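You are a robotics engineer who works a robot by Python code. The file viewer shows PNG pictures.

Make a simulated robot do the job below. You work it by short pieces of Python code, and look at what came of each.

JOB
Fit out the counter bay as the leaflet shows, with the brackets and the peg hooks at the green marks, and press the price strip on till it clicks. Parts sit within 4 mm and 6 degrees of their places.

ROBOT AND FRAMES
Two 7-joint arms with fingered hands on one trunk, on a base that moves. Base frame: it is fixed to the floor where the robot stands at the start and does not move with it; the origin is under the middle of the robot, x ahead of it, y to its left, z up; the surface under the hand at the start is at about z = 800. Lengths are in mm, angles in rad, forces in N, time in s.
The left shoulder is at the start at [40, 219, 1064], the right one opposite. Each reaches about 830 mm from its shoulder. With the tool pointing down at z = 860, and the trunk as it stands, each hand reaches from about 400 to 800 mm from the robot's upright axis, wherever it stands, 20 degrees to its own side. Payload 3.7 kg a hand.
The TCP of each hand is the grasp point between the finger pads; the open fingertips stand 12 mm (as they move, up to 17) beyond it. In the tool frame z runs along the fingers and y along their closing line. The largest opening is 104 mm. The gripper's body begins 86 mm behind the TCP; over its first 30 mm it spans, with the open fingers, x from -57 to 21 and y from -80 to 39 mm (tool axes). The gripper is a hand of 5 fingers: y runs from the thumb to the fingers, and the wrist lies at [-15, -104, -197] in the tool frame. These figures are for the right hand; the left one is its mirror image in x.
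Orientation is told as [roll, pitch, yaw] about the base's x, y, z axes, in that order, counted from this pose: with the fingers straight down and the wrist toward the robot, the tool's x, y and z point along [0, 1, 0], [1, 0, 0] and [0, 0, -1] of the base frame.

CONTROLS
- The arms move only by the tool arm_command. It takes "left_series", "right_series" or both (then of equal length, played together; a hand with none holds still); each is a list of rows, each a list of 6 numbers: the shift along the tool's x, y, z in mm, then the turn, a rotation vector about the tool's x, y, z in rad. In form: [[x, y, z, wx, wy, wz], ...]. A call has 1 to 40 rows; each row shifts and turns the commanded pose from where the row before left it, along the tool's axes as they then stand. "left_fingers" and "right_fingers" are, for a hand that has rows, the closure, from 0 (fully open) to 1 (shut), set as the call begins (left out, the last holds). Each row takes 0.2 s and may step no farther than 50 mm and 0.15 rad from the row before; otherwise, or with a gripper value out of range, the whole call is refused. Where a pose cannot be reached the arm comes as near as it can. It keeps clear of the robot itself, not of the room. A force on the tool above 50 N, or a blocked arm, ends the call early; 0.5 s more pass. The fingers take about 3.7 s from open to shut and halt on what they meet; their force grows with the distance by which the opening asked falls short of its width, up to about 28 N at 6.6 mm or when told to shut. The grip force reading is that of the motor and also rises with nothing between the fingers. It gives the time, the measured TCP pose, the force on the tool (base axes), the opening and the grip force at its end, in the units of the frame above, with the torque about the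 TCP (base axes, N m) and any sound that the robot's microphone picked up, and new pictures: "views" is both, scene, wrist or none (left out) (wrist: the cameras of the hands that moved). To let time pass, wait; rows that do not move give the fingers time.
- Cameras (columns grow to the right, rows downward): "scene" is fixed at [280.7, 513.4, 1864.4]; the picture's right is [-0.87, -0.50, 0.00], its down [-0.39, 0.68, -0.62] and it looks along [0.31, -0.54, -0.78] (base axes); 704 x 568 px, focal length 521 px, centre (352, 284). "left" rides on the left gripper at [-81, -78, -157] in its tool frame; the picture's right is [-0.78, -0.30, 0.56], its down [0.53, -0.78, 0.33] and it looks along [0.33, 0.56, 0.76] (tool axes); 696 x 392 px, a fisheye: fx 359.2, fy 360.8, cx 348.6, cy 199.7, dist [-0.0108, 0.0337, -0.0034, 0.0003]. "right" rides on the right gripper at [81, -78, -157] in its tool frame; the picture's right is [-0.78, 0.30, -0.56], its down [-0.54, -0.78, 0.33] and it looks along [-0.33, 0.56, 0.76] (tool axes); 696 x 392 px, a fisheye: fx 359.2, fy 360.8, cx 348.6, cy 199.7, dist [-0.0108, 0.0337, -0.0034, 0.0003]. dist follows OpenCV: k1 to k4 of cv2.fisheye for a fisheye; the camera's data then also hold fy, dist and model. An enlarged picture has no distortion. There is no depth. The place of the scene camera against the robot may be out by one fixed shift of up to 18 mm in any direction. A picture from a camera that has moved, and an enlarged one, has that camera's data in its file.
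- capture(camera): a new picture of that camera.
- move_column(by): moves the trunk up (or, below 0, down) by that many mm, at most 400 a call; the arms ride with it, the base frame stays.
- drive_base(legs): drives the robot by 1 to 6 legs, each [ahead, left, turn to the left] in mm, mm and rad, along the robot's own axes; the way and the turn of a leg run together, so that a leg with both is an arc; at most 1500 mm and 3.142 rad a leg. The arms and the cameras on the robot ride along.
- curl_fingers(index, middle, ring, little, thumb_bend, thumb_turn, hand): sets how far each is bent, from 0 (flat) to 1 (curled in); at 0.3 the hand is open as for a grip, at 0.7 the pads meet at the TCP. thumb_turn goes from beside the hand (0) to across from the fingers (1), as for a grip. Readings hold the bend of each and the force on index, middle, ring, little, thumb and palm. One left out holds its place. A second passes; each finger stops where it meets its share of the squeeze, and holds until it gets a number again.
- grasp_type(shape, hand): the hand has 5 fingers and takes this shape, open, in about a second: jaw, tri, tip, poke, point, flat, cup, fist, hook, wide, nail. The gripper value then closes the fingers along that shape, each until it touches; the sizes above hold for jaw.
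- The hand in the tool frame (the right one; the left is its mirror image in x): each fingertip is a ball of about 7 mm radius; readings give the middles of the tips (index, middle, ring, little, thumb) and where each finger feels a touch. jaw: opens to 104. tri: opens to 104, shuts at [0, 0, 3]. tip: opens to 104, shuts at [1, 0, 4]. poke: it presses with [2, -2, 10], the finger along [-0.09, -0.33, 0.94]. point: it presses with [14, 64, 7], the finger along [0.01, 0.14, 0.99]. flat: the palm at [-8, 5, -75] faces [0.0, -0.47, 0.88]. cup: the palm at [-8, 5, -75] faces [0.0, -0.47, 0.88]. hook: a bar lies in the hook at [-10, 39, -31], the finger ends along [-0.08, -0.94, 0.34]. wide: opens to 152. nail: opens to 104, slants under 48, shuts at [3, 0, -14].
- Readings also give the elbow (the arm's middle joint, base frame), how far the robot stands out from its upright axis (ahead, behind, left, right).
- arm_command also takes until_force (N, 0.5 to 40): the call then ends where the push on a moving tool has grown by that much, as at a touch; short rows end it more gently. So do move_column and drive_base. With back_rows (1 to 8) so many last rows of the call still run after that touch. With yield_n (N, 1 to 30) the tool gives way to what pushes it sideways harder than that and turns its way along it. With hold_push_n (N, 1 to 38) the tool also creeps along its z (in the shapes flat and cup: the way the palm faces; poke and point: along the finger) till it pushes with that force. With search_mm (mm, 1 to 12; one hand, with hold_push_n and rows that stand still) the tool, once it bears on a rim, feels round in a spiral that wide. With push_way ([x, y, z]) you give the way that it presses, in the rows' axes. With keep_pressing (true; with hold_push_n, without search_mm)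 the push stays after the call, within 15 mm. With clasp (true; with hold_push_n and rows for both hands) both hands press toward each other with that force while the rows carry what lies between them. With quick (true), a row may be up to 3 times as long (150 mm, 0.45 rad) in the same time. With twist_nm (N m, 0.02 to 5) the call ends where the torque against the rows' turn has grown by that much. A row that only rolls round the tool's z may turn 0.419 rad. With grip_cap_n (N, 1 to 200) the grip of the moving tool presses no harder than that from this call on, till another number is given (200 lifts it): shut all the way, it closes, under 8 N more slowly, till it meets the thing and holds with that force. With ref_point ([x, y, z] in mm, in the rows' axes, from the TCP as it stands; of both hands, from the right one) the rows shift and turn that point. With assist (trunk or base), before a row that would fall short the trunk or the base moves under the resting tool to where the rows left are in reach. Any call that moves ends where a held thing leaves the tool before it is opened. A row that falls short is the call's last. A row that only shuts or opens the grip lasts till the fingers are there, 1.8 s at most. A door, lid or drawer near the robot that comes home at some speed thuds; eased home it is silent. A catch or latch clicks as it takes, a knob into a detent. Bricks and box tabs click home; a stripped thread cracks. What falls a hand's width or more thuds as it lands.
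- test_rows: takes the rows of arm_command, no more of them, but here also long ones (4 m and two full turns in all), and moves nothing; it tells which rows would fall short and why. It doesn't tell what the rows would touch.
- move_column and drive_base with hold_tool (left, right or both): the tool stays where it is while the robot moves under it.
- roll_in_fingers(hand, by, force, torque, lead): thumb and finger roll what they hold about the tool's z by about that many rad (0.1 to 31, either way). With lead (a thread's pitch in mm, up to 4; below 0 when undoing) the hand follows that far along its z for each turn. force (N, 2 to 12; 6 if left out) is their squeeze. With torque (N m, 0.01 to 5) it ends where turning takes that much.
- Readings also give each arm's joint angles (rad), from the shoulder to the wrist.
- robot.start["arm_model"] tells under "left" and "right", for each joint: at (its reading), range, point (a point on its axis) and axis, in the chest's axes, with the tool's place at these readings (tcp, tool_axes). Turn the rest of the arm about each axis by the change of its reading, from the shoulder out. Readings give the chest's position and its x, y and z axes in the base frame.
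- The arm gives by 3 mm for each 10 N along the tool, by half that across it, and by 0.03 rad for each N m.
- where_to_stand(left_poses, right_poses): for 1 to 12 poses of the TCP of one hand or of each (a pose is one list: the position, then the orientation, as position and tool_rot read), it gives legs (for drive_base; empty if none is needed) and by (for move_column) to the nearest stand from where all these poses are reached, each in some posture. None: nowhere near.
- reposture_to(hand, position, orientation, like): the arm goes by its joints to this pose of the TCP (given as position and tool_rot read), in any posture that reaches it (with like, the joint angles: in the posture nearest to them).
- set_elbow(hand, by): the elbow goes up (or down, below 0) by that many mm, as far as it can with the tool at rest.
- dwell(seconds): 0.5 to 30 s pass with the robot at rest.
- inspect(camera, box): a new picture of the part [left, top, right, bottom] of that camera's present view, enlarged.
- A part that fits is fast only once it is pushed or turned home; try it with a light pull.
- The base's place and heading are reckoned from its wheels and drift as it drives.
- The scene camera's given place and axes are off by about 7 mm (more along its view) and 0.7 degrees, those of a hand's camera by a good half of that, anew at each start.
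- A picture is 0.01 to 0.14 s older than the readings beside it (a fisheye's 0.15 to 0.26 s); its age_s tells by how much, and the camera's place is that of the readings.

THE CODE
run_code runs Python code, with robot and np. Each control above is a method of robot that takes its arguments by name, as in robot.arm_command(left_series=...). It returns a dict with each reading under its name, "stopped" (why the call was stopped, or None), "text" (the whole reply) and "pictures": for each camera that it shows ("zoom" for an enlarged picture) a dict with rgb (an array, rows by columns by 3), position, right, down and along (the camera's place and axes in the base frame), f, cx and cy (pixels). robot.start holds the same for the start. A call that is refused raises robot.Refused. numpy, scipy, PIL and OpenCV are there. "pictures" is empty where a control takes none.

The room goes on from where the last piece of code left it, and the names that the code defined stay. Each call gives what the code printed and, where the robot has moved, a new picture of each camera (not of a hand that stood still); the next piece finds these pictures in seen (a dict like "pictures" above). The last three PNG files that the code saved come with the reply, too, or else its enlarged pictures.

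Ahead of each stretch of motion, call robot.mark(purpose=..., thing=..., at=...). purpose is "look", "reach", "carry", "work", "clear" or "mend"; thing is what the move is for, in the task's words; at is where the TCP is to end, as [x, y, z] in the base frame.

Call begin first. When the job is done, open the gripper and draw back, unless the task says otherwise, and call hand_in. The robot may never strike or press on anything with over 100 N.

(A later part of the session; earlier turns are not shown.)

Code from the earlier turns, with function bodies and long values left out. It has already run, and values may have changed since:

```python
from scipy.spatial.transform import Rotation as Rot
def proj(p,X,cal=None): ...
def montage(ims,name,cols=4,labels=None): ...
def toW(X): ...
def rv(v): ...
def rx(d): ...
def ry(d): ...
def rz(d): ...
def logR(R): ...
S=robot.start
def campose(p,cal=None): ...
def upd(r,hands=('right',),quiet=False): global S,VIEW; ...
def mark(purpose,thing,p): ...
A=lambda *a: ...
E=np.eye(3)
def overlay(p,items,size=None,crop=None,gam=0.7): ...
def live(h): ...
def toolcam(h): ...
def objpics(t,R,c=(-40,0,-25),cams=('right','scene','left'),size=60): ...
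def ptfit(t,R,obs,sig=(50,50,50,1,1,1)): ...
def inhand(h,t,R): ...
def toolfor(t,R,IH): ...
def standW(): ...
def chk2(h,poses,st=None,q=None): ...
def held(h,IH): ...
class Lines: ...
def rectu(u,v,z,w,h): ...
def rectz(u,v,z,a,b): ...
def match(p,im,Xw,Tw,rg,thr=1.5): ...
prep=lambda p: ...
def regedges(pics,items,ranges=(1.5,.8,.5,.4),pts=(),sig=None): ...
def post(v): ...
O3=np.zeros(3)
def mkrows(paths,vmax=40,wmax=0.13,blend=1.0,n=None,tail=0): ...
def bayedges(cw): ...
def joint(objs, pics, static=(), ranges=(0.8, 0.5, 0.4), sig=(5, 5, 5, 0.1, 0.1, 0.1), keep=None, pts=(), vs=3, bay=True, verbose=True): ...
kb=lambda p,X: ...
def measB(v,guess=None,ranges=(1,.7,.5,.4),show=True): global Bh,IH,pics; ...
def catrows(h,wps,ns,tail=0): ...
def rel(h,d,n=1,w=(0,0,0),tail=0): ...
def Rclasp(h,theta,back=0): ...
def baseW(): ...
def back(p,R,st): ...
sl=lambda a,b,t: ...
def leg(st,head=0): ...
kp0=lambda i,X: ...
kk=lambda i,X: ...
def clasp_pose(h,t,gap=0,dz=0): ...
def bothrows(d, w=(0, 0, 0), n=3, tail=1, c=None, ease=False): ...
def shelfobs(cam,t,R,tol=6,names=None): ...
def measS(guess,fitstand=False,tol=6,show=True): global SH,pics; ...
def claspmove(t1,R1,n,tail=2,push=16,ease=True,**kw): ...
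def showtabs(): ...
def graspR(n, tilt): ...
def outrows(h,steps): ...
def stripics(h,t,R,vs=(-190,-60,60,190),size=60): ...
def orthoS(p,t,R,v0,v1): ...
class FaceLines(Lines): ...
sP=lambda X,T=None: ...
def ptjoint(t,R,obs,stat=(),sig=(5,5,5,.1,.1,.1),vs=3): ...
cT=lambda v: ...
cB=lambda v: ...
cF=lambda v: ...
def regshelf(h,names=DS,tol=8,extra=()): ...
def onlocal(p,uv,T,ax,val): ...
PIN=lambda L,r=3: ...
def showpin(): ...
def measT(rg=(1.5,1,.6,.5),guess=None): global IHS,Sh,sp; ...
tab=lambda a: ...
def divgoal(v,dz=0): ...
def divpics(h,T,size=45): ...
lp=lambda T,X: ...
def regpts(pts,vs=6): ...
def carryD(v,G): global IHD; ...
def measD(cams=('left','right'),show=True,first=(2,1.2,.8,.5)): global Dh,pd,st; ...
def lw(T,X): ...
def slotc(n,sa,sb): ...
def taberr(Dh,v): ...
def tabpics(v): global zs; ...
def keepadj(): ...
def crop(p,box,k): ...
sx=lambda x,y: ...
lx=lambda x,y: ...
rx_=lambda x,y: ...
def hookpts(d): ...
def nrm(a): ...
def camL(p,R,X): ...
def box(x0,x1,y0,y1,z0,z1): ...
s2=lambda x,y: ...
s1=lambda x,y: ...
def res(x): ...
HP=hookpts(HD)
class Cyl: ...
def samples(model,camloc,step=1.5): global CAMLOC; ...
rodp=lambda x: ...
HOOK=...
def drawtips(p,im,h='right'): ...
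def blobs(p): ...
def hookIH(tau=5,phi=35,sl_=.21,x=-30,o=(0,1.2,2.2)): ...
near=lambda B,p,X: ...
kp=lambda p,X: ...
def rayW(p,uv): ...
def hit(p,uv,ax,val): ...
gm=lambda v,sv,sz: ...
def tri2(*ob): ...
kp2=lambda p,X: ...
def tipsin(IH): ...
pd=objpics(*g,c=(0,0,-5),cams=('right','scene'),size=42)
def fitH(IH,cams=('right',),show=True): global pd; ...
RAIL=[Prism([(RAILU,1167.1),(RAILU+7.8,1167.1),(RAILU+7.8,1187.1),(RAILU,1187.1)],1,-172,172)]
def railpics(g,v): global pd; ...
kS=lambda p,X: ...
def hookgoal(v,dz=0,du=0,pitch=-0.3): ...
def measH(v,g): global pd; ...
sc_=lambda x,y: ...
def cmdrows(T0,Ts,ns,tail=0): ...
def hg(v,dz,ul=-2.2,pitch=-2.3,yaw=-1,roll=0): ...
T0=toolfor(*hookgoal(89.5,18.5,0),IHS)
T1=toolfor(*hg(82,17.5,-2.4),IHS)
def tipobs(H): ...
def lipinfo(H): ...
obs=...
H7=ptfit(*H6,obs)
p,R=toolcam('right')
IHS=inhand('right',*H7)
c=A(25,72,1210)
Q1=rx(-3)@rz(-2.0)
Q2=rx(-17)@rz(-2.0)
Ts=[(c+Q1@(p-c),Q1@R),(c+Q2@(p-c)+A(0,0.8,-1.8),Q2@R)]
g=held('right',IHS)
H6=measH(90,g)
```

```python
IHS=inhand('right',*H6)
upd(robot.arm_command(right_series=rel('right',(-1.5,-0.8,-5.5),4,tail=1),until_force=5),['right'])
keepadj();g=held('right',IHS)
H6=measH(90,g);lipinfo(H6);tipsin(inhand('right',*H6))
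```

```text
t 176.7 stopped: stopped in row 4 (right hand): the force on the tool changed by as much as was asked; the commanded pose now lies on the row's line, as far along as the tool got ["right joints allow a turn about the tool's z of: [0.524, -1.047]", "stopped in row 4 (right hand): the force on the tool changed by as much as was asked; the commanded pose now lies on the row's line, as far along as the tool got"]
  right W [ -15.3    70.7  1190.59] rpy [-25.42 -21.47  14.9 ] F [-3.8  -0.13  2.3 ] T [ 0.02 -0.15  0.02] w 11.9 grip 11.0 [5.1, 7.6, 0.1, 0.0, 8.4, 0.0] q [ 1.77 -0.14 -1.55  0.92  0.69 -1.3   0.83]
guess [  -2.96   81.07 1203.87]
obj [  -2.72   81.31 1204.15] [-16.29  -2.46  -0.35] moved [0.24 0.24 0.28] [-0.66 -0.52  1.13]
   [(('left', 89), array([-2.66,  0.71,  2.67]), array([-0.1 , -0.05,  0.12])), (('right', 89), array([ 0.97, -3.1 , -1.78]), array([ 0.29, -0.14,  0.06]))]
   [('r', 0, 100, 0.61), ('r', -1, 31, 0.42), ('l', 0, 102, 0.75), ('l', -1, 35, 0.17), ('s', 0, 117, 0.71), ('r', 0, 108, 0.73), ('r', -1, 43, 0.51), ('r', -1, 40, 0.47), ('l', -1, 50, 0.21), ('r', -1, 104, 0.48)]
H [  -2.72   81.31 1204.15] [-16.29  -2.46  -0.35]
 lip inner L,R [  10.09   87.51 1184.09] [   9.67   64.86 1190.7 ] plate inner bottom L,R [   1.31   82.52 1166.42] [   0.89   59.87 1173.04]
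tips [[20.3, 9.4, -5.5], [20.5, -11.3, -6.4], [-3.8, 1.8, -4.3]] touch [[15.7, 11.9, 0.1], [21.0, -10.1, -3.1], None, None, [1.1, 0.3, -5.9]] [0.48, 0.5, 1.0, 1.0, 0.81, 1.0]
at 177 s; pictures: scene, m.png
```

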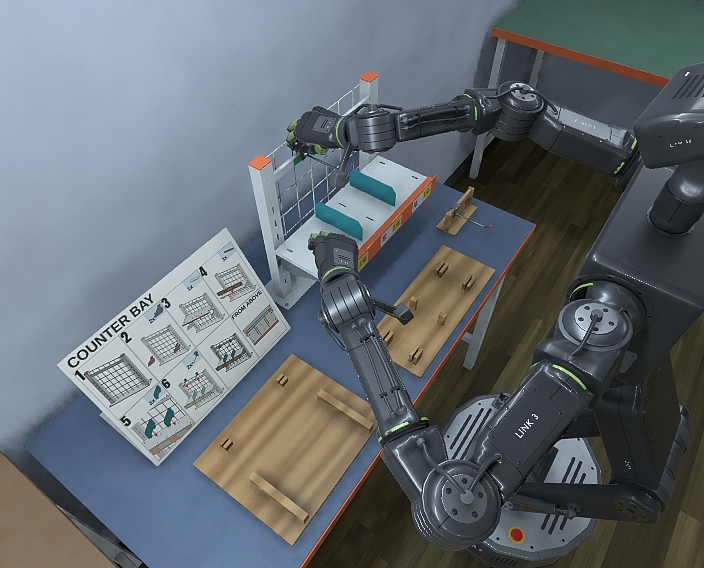

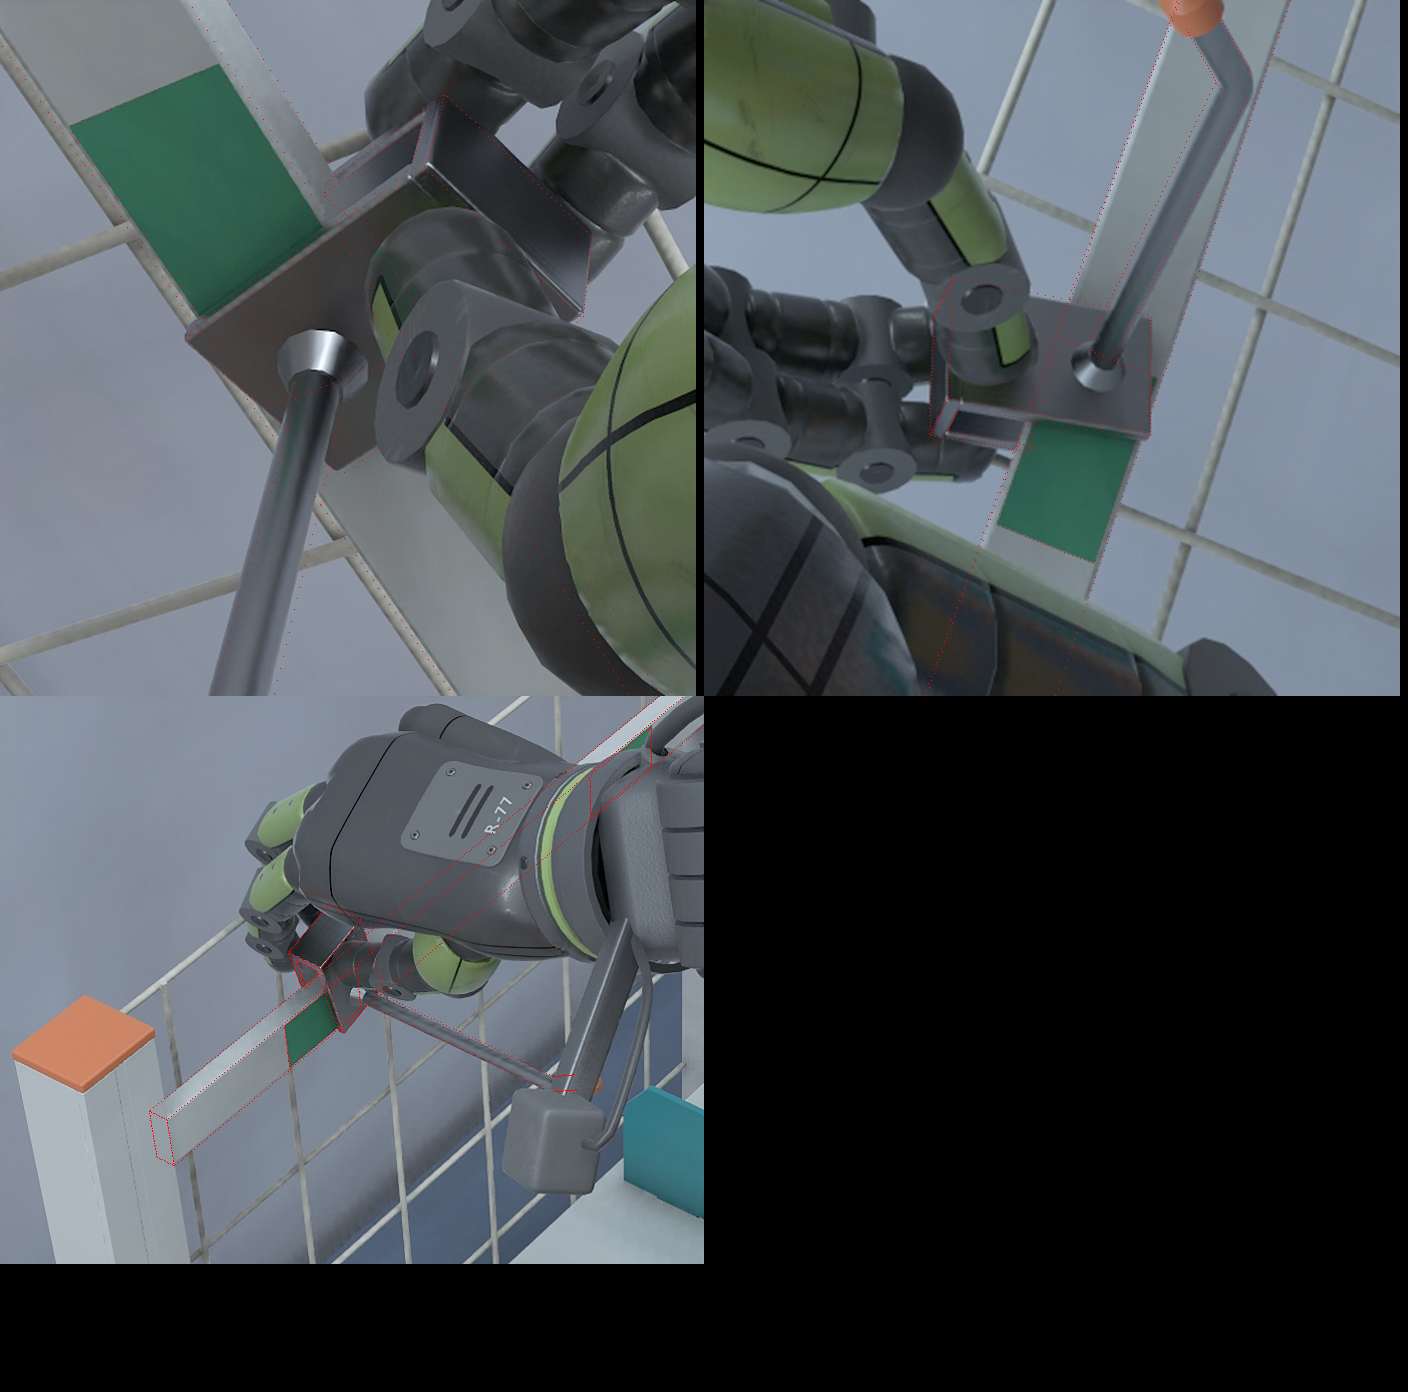

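```python
IHS=inhand('right',*H6);p,R=toolcam('right')
upd(robot.arm_command(right_series=catrows('right',[(p+A(-2.8,-.3,-.5),R),(p+A(-3.8,-.8,-6),R)],[2,3],tail=2)),['right'])
keepadj();g=held('right',IHS)
H6=measH(90,g);lipinfo(H6);tipsin(inhand('right',*H6))
```

```text
t 178.2 stopped: None ["right joints allow a turn about the tool's z of: [0.524, -1.047]"]
  right W [ -18.52   70.75 1189.29] rpy [-25.71 -21.76  14.9 ] F [-0.22  1.39  8.3 ] T [ 0.04 -0.35 -0.03] w 11.7 grip 11.6 [7.3, 10.4, 0.1, 0.0, 5.6, 0.1] q [ 1.77 -0.13 -1.55  0.94  0.68 -1.3   0.84]
guess [  -4.23   80.65 1202.52]
obj [  -5.01   80.87 1203.26] [-15.95  -3.43  -0.04] moved [-0.78  0.22  0.75] [ 0.24 -0.39  0.25]
   [(('left', 90), array([-2.7 ,  0.14,  2.06]), array([-0.12, -0.06,  0.14])), (('right', 90), array([ 1.36, -2.16, -1.97]), array([ 0.43, -0.2 ,  0.25]))]
   [('r', 0, 72, 0.68), ('r', -1, 35, 0.39), ('l', 0, 74, 0.93), ('l', -1, 33, 0.05), ('s', 0, 87, 1.1), ('r', 0, 85, 0.66), ('r', -1, 39, 0.95), ('r', -1, 48, 1.0), ('l', -1, 51, 0.23), ('r', -1, 101, 0.47)]
H [  -5.01   80.87 1203.26] [-15.95  -3.43  -0.04]
 lip inner L,R [   8.1    87.26 1183.46] [   7.7    64.56 1189.93] plate inner bottom L,R [  -0.35   82.32 1165.62] [  -0.75   59.63 1172.09]
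tips [[23.0, 10.1, -5.6], [22.6, -11.7, -6.1], [-2.7, 2.0, -3.2]] touch [[17.8, 11.6, 1.1], [33.0, -7.7, 4.3], None, None, [2.7, 1.2, -5.3]] [0.47, 0.49, 1.0, 1.0, 0.81, 1.0]
at 178 s; pictures: scene, m.png
```

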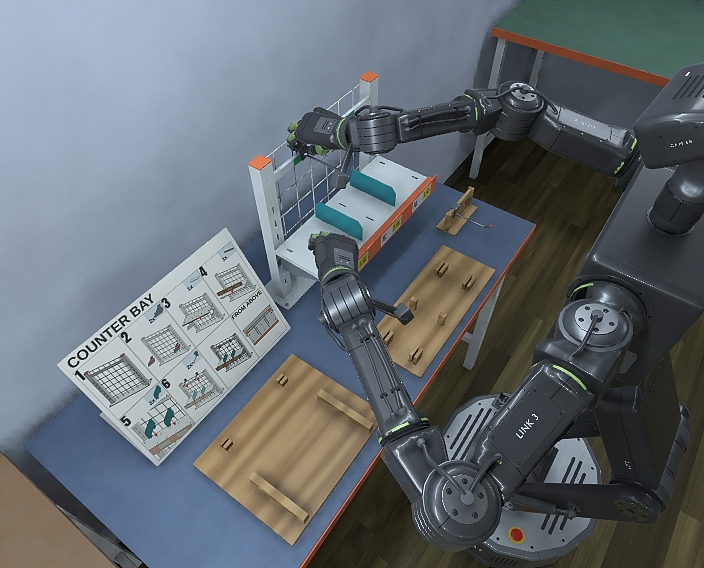

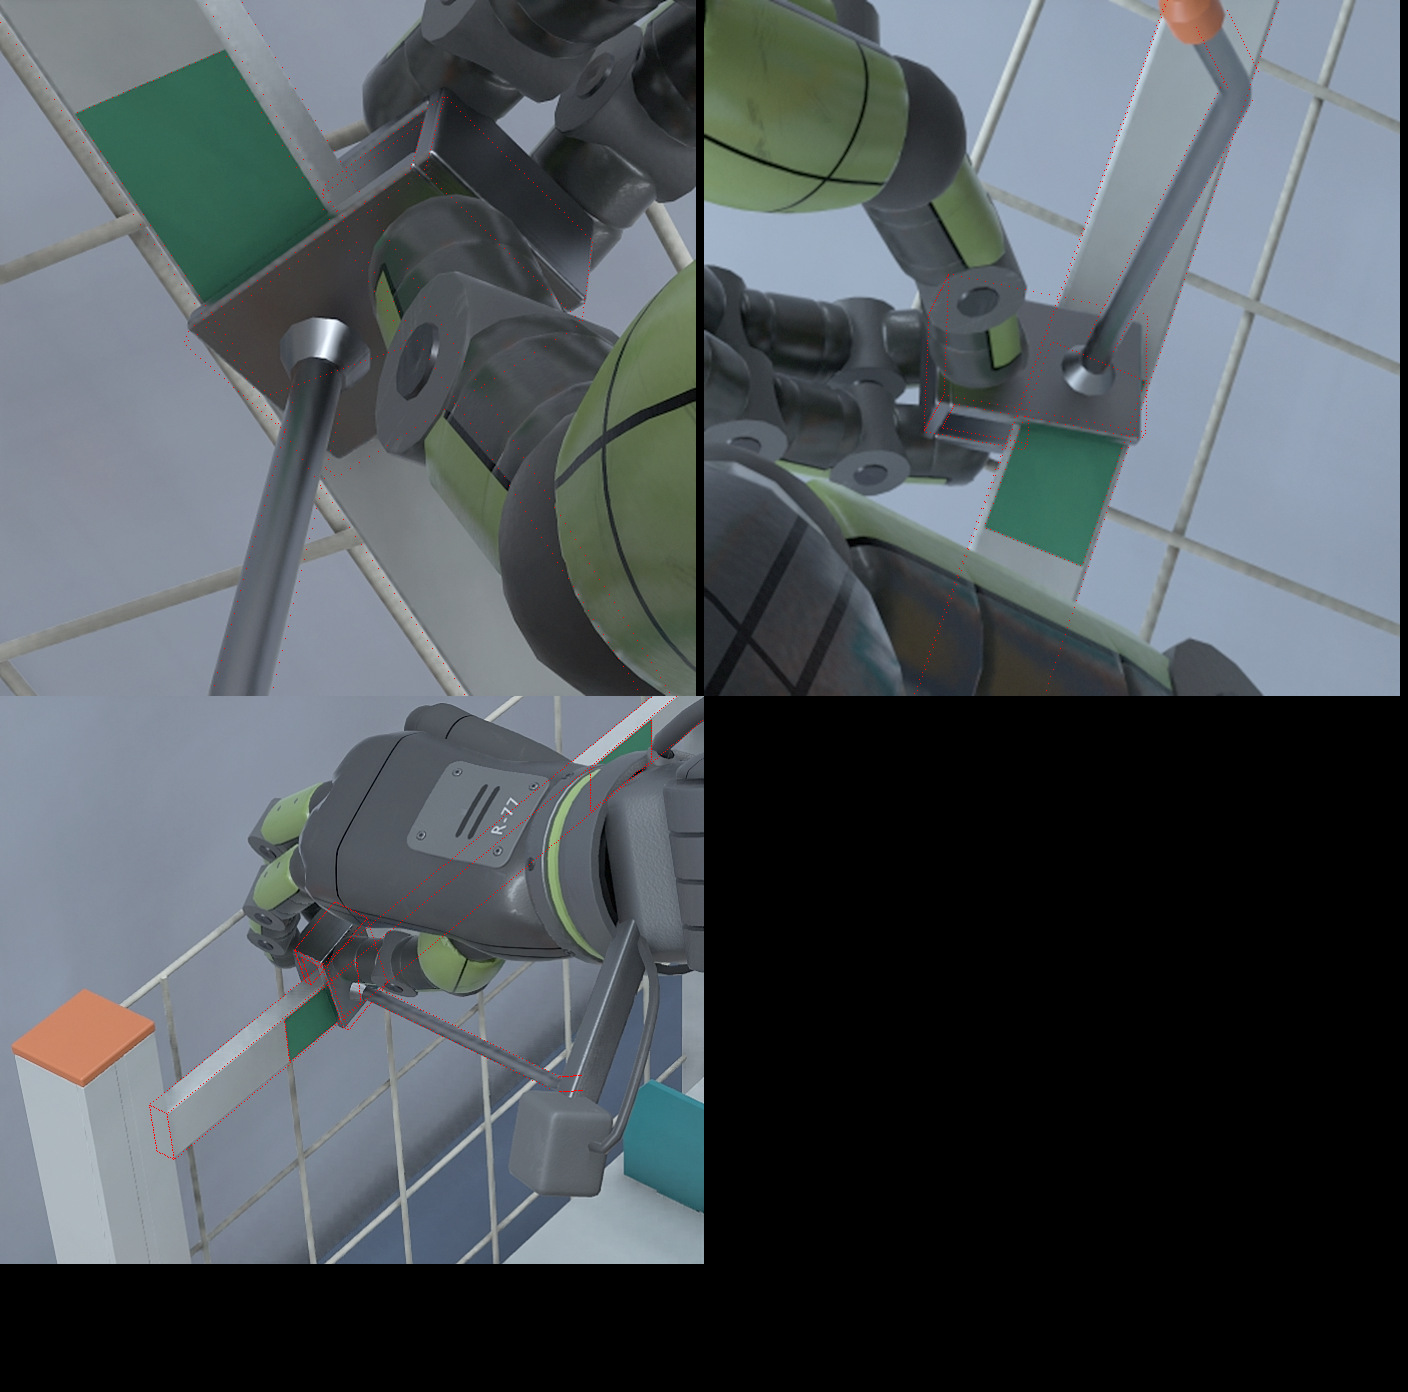

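```python
obs=[(pd[0],HP[n],uv) for n,uv in [('BL',(443,90)),('BR',(593,228)),('FR',(585,303)),('fL',(187,327)),('fR',(339,459))]]+[(pd[1],HP[n],(x_-704,y_)) for n,(x_,y_) in [('FL',(936,403)),('fL',(1141,439)),('fR',(1141,326))]]+tipobs(H6)[:1]
H7=ptfit(*H6,obs);lipinfo(H7)
p,R=toolcam('right');IHS=inhand('right',*H7);c=p+R@np.array(S['right_touch'][1]);print(c)
Q2=rx(-9)
upd(robot.arm_command(right_series=catrows('right',[(c+Q2@(p-c)+A(0,0,1),Q2@R)],[3],tail=1)),['right'])
keepadj();g=held('right',IHS)
H6=measH(90,g);lipinfo(H6);tipsin(inhand('right',*H6))
```

```text
pt res [ 3.6 -9.7 -0.2 -2.8 -2.5  2.4  0.2 -0.4  0.2  1.3  3.1  0.1 -0.6  0.9  1.  -3.6 -0.1 -0.3]
H [  -2.8    81.43 1203.53] [-15.93  -3.34  -0.32]
 lip inner L,R [  10.32   87.76 1183.71] [   9.81   65.07 1190.17] plate inner bottom L,R [   1.81   82.87 1165.87] [   1.31   60.18 1172.34]
[  27.56   74.62 1211.49]
t 179.3 stopped: None ["right joints allow a turn about the tool's z of: [0.524, -0.873]"]
  right W [ -18.8    66.71 1188.49] rpy [-34.47 -18.83  18.22] F [-1.82  1.25  7.  ] T [ 0.11 -0.28  0.  ] w 12.0 grip 12.4 [11.9, 7.4, 0.0, 0.1, 5.2, 0.0] q [ 1.78 -0.19 -1.59  0.87  0.68 -1.33  0.73]
guess [  -3.89   80.44 1202.19]
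obj [  -3.62   81.18 1202.48] [-25.39  -2.08  -0.31] moved [0.26 0.74 0.29] [-0.58  0.81 -0.57]
   [(('left', 91), array([-2.41,  0.36,  2.03]), array([-0.17, -0.08,  0.12])), (('right', 91), array([ 2.62, -1.85, -2.14]), array([ 0.24, -0.18,  0.07]))]
   [('r', 0, 57, 0.93), ('r', -1, 31, 0.3), ('l', 0, 65, 1.05), ('l', -1, 32, 0.21), ('s', 0, 72, 1.16), ('r', 0, 73, 0.95), ('r', -1, 37, 1.22), ('r', -1, 36, 0.23), ('l', -1, 51, 0.26), ('r', -1, 101, 0.49)]
H [  -3.62   81.18 1202.48] [-25.39  -2.08  -0.31]
 lip inner L,R [   9.06   84.05 1181.6 ] [   8.58   62.73 1191.72] plate inner bottom L,R [   0.12   76.38 1165.01] [  -0.36   55.06 1175.12]
tips [[20.5, 9.2, -5.3], [21.1, -12.3, -7.5], [-4.6, 3.2, -2.8]] touch [[20.3, 9.6, -0.1], [31.0, -7.1, 4.7], None, None, [1.3, 1.3, -5.5]] [0.46, 0.48, 1.0, 1.0, 0.82, 1.0]
at 179 s; pictures: scene, right, m.png
```

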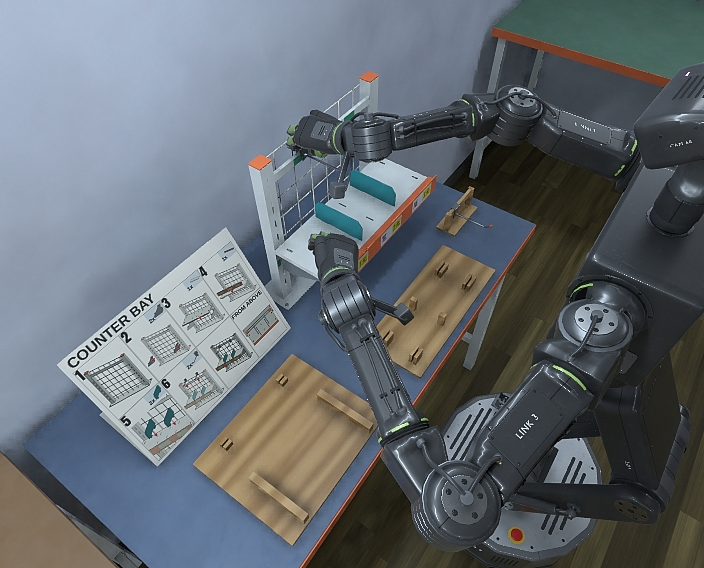

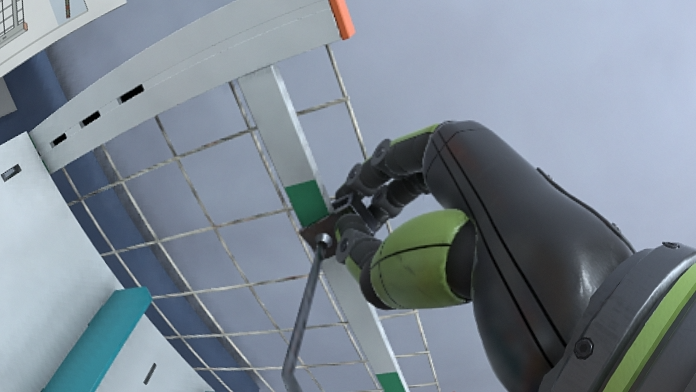

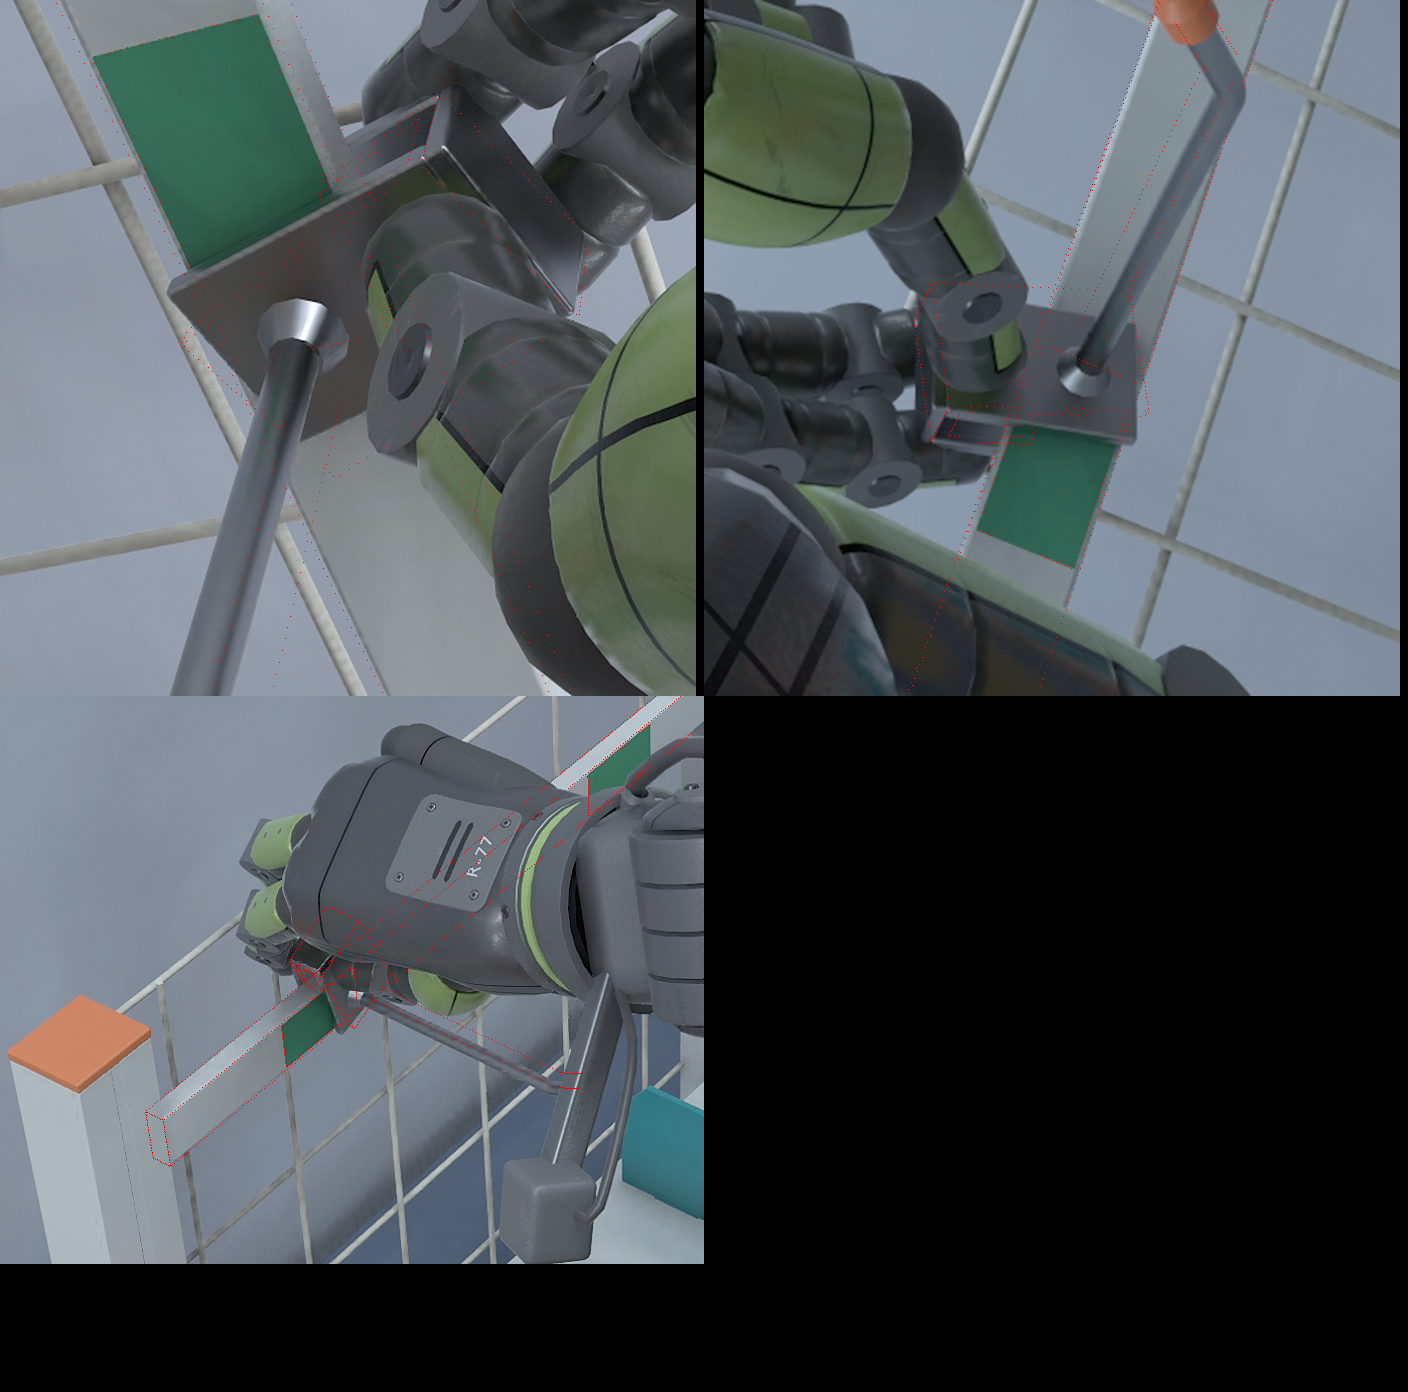

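```python
mark('clear','peg hook',toolcam('right')[0])
upd(robot.curl_fingers(thumb_bend=0.735,hand='right'),['right'])
keepadj()
g=(A(-2.8,81,1195),E)
pd=objpics(*g,c=(3,0,-15),cams=('right','left','scene'),size=40)
montage([overlay(p,[(RAIL,O3,E)]) for p in pd],'m.png',2)
pt,Rt=toolcam('right');print([None if t is None else (pt+Rt@np.array(t)).round(1) for t in S['right_touch']],S['right_bend'])
```

```text
t 180.6 stopped: None []
  right W [ -18.84   67.11 1188.09] rpy [-34.53 -18.77  18.34] F [-2.48  1.89  6.8 ] T [ 0.02 -0.33  0.02] w 22.6 grip 10.2 [11.2, 9.1, 0.0, 0.0, 0.0, 0.0] q [ 1.78 -0.2  -1.59  0.87  0.68 -1.33  0.73]
[array([  16.7,   87.8, 1199.6]), array([  26.1,   75.3, 1213.1]), None, None, None] [0.46, 0.48, 1.0, 1.0, 0.74, 1.0]
at 181 s; pictures: scene, right, m.png
```

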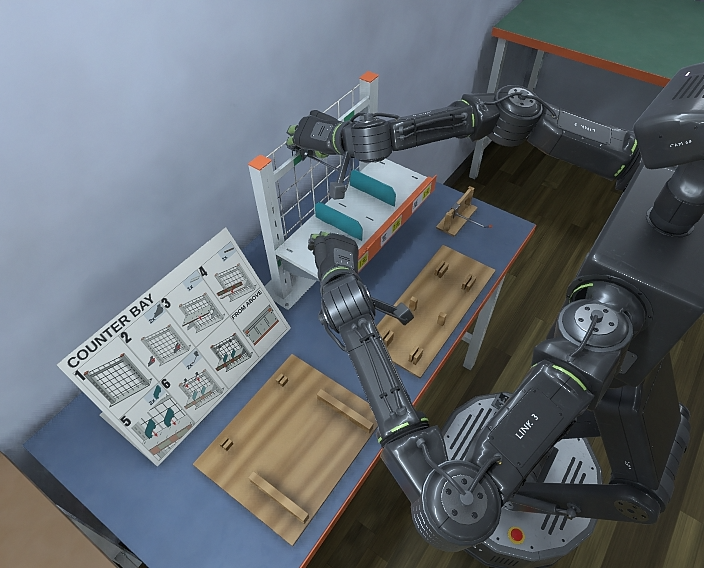

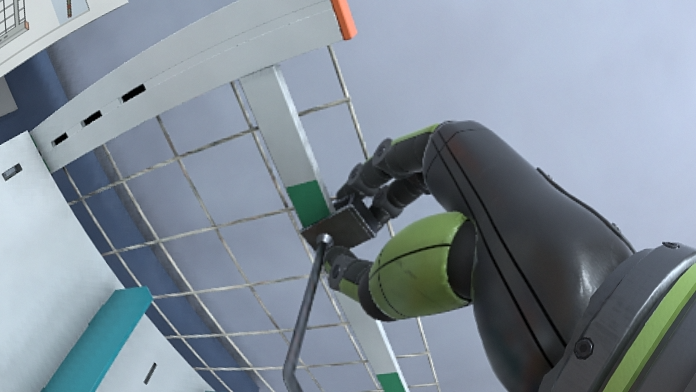

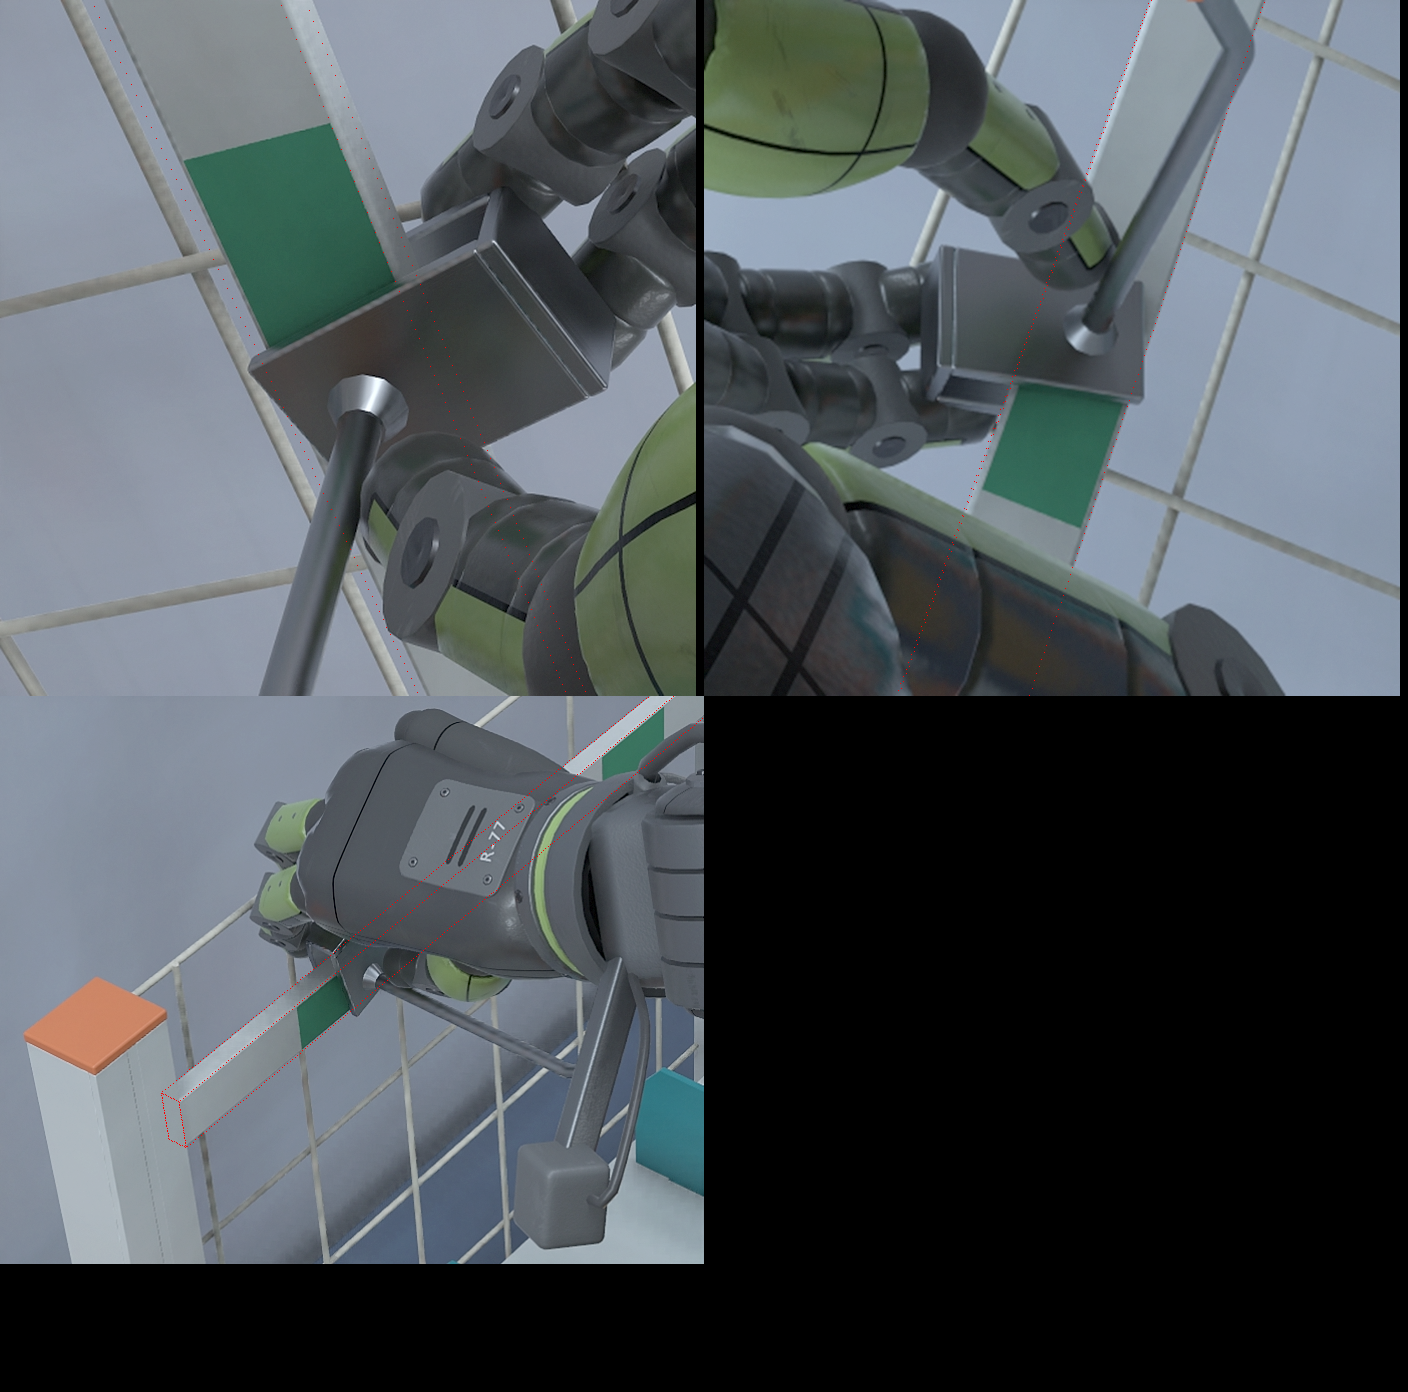

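```python
def lookH(g=(A(-2.8,85,1195),E)):
    global pd
    keepadj()
    pd=objpics(*g,c=(3,0,-15),cams=('right','left','scene'),size=40)
    montage([overlay(p,[(RAIL,O3,E)]) for p in pd[:2]],'m.png',2)
    pt,Rt=toolcam('right');print('touch',[None if t is None else (pt+Rt@np.array(t)).round(1) for t in S['right_touch']],S['right_bend'])
    print('tips',[(pt+Rt@np.array(t)).round(1) for t in S['right_fingertips']])
upd(robot.arm_command(right_series=rel('right',(0,4.5,0),3)),['right'])
upd(robot.curl_fingers(index=0.435,hand='right'),['right'])
lookH()
```

```text
t 181.7 stopped: None ["right joints allow a turn about the tool's z of: [0.349, -0.873]"]
  right W [ -18.27   68.86 1188.69] rpy [-34.53 -18.83  17.77] F [-3.26 -2.9   7.  ] T [ 0.08 -0.29 -0.07] w 24.5 grip 9.5 [8.3, 9.9, 0.1, 0.1, 0.4, 0.0] q [ 1.78 -0.21 -1.59  0.84  0.68 -1.33  0.73]
t 182.6 stopped: None []
  right W [ -18.67   68.83 1188.99] rpy [-34.47 -18.72  17.88] F [-4.93 -3.25  6.7 ] T [ 0.08 -0.26 -0.03] w 25.7 grip 12.2 [14.9, 6.4, 0.0, 0.0, 3.3, 0.1] q [ 1.78 -0.21 -1.59  0.84  0.68 -1.33  0.72]
touch [array([  20. ,   87.5, 1199.2]), array([  27.1,   75. , 1212.7]), None, None, array([ -17.8,   71.5, 1180.7])] [0.46, 0.48, 1.0, 1.0, 0.75, 1.0]
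tips [array([  18.1,   86.2, 1195.5]), array([  17.2,   65.2, 1202.7]), array([ -51.9,   75.7, 1250.9]), array([ -51.1,   69.3, 1261.2]), array([ -20.1,   71.5, 1189.2])]
at 183 s; pictures: scene, m.png
```

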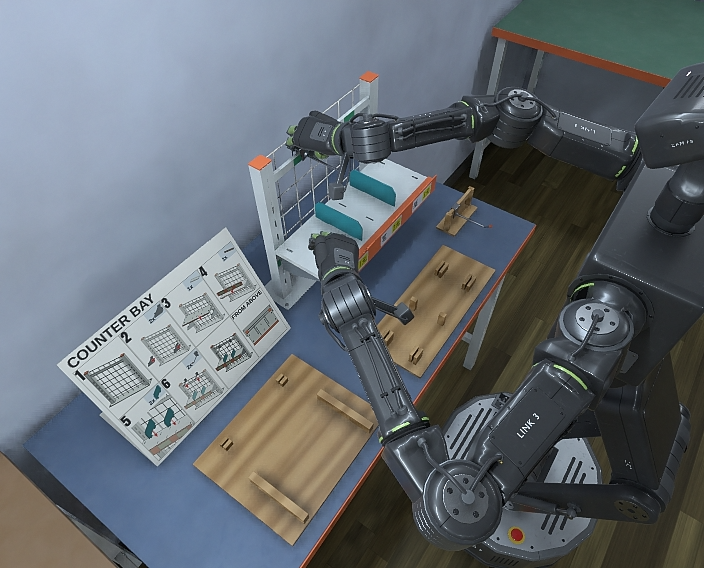

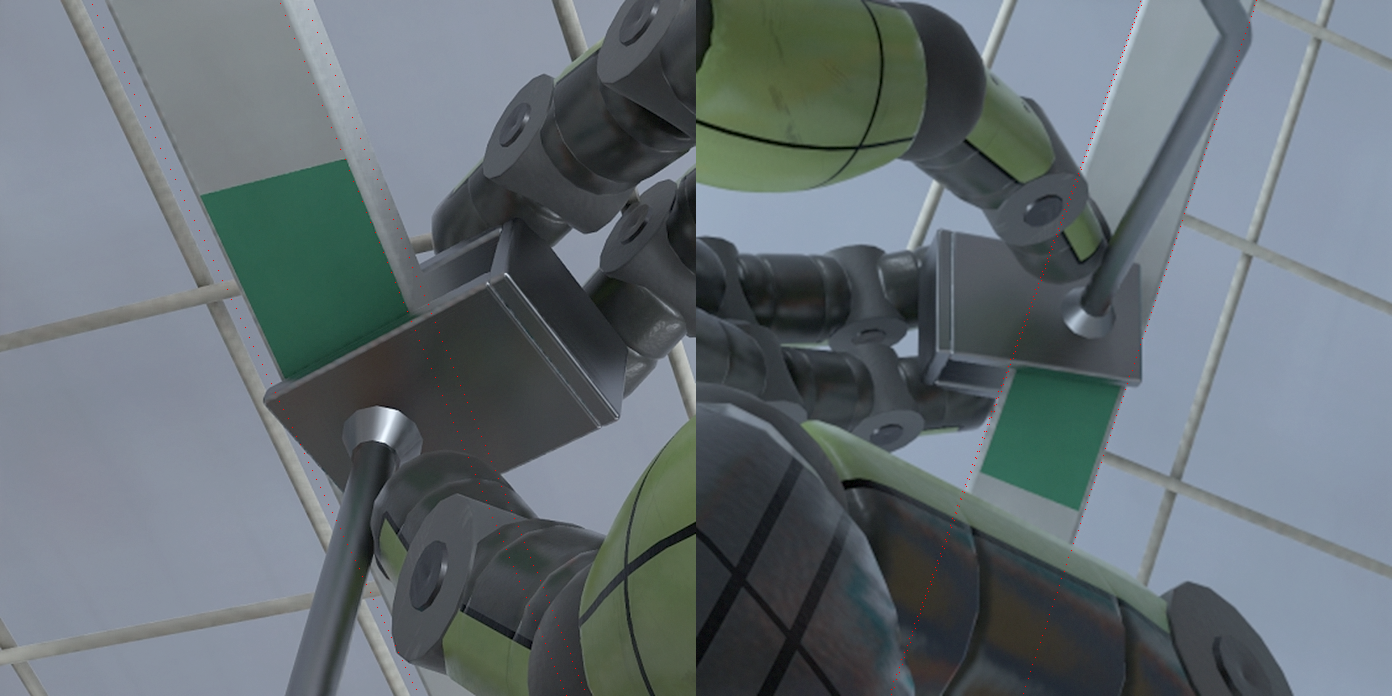

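```python
p,R=toolcam('right');c=A(27,75,1212.5)
Q1=rx(9);Q2=ry(-2.5)@rx(13)
upd(robot.arm_command(right_series=catrows('right',[(c+Q1@(p-c),Q1@R),(c+Q2@(p-c),Q2@R)],[3,2],tail=2)),['right'])
lookH()
```

```text
t 184.7 stopped: stopped in row 7 (right hand): the held thing left the tool; the commanded pose is now the measured one ["right joints allow a turn about the tool's z of: [0.524, -1.222]", 'stopped in row 7 (right hand): the held thing left the tool; the commanded pose is now the measured one']
  right W [ -16.76   75.19 1182.39] rpy [-22.22 -24.34  13.59] F [-1.75 -0.66 -0.6 ] T [ 0.02 -0.02  0.01] w 28.5 grip 1.1 [0.0, 2.1, 0.0, 0.0, 0.0, 0.0] q [ 1.74 -0.11 -1.54  1.    0.62 -1.3   0.93]
touch [None, array([  26.2,   77.3, 1212.5]), None, None, None] [0.44, 0.5, 1.0, 1.0, 0.72, 1.0]
tips [array([  20.8,   92.9, 1196.8]), array([  14.7,   70.3, 1197.2]), array([ -53.2,   69.5, 1243.2]), array([ -52.8,   61. , 1251.9]), array([ -18.9,   78.9, 1183.5])]
at 185 s; pictures: scene, right, m.png
```

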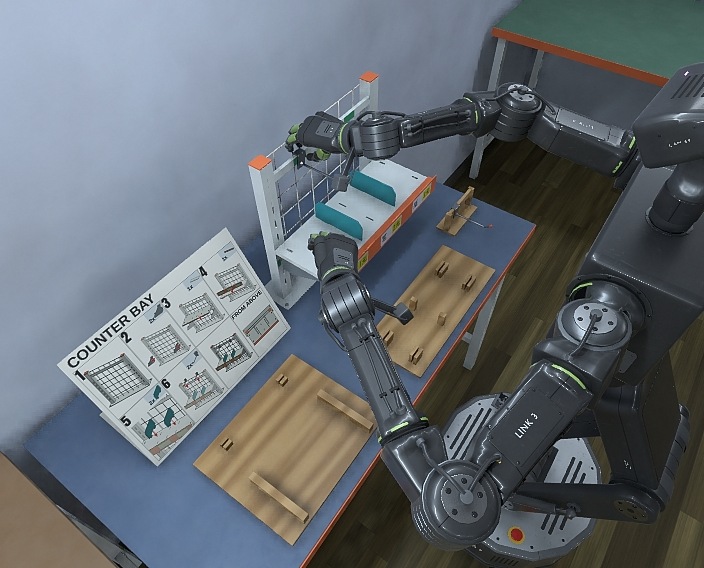

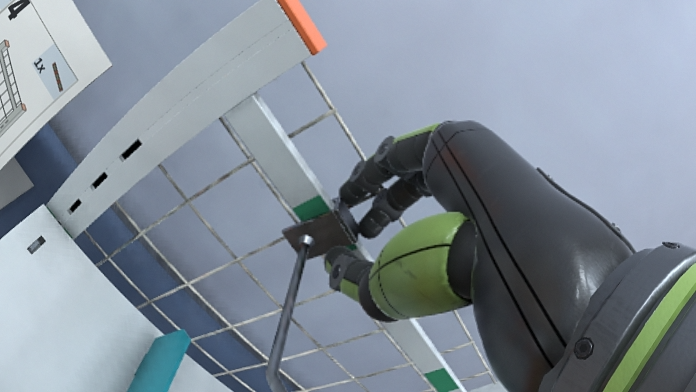

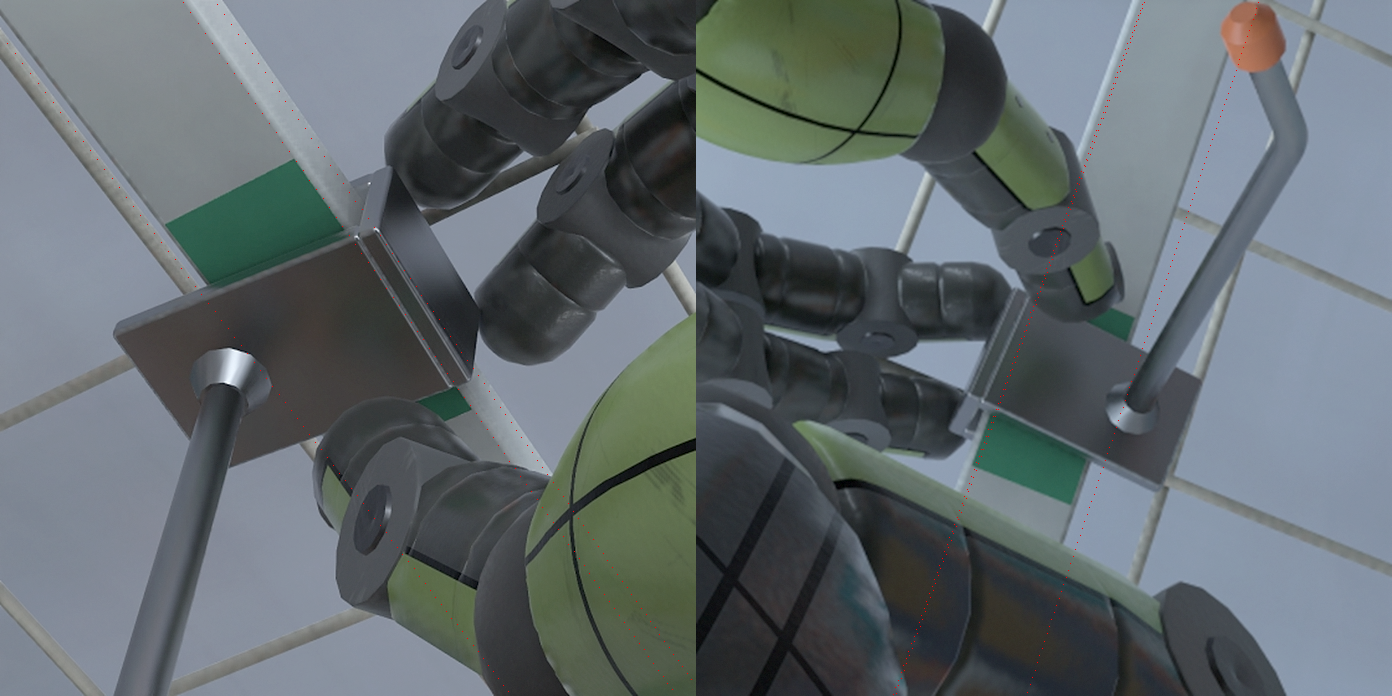

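```python
stt=[(gm(90,1,1),pd[0],(295,159)),(gm(90,1,-1),pd[0],(165,224)),(gm(90,-1,1),pd[0],(472,408)),(gm(90,-1,-1),pd[1],(1135-696,317)),(gm(90,1,-1),pd[1],(1072-696,504)),(gm(90,1,1),pd[1],(973-696,466))]
stt=[(X,p_,np.array(uv)) for X,p_,uv in stt]
g=(A(-2.8,88,1190),ry(-3))
obs=[(pd[0],HP[n],uv) for n,uv in [('BL',(389,167)),('FR',(470,380)),('fL',(113,335)),('fR',(227,468))]]+[(pd[1],HP[n],(x_-696,y_)) for n,(x_,y_) in [('FL',(970,393)),('FR',(1015,286)),('fL',(1162,486)),('fR',(1203,380))]]+tipobs(g)
HA=ptjoint(*g,obs,stt);lipinfo(HA)
pr=objpics(O3,E,c=(0,145,1180),cams=('right',),size=60)+objpics(O3,E,c=(0,-80,1178),cams=('right','left'),size=45)
HA=joint([(HOOK,*HA)],pd+pr,pts=stt,bay=True,ranges=(.5,.4,.3),sig=(2,2,2,.02,.01,.01))[0];lipinfo(HA)
montage([overlay(p,[(HOOK,*HA),(RAIL,O3,E),(bayedges(toW(campose(p)[0])),O3,E)]) for p in pd],'m.png',2)
```

```text
pt res 8.0
H [  -2.55   87.82 1189.97] [ 2.17 -3.12 -0.19]
 lip inner L,R [  10.33  100.25 1173.1 ] [  10.3    76.66 1172.21] plate inner bottom L,R [   1.82  100.96 1154.63] [   1.79   77.37 1153.73]
obj [  -2.6    87.28 1189.67] [ 3.5  -3.27 -0.43] moved [-0.05 -0.54 -0.3 ] [ 1.33 -0.16 -0.16]
   [(('left', 95), array([-0.43,  0.85,  1.63]), array([-0.18, -0.06,  0.14])), (('right', 95), array([-0.18, -3.32, -0.23]), array([ 0.01,  0.08, -0.01]))]
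   [('r', 0, 106, 0.81), ('r', -1, 36, 0.4), ('l', 0, 177, 0.82), ('l', -1, 29, 0.33), ('s', 0, 178, 0.76), ('r', 0, 121, 0.52), ('r', -1, 40, 0.45), ('r', -1, 26, 0.83), ('l', -1, 50, 0.27)]
H [  -2.6    87.28 1189.67] [ 3.5  -3.27 -0.43]
 lip inner L,R [  10.36  100.06 1173.13] [  10.26   76.5  1171.69] plate inner bottom L,R [   1.91  101.22 1154.65] [   1.81   77.67 1153.21]
at 185 s; pictures: m.png
```

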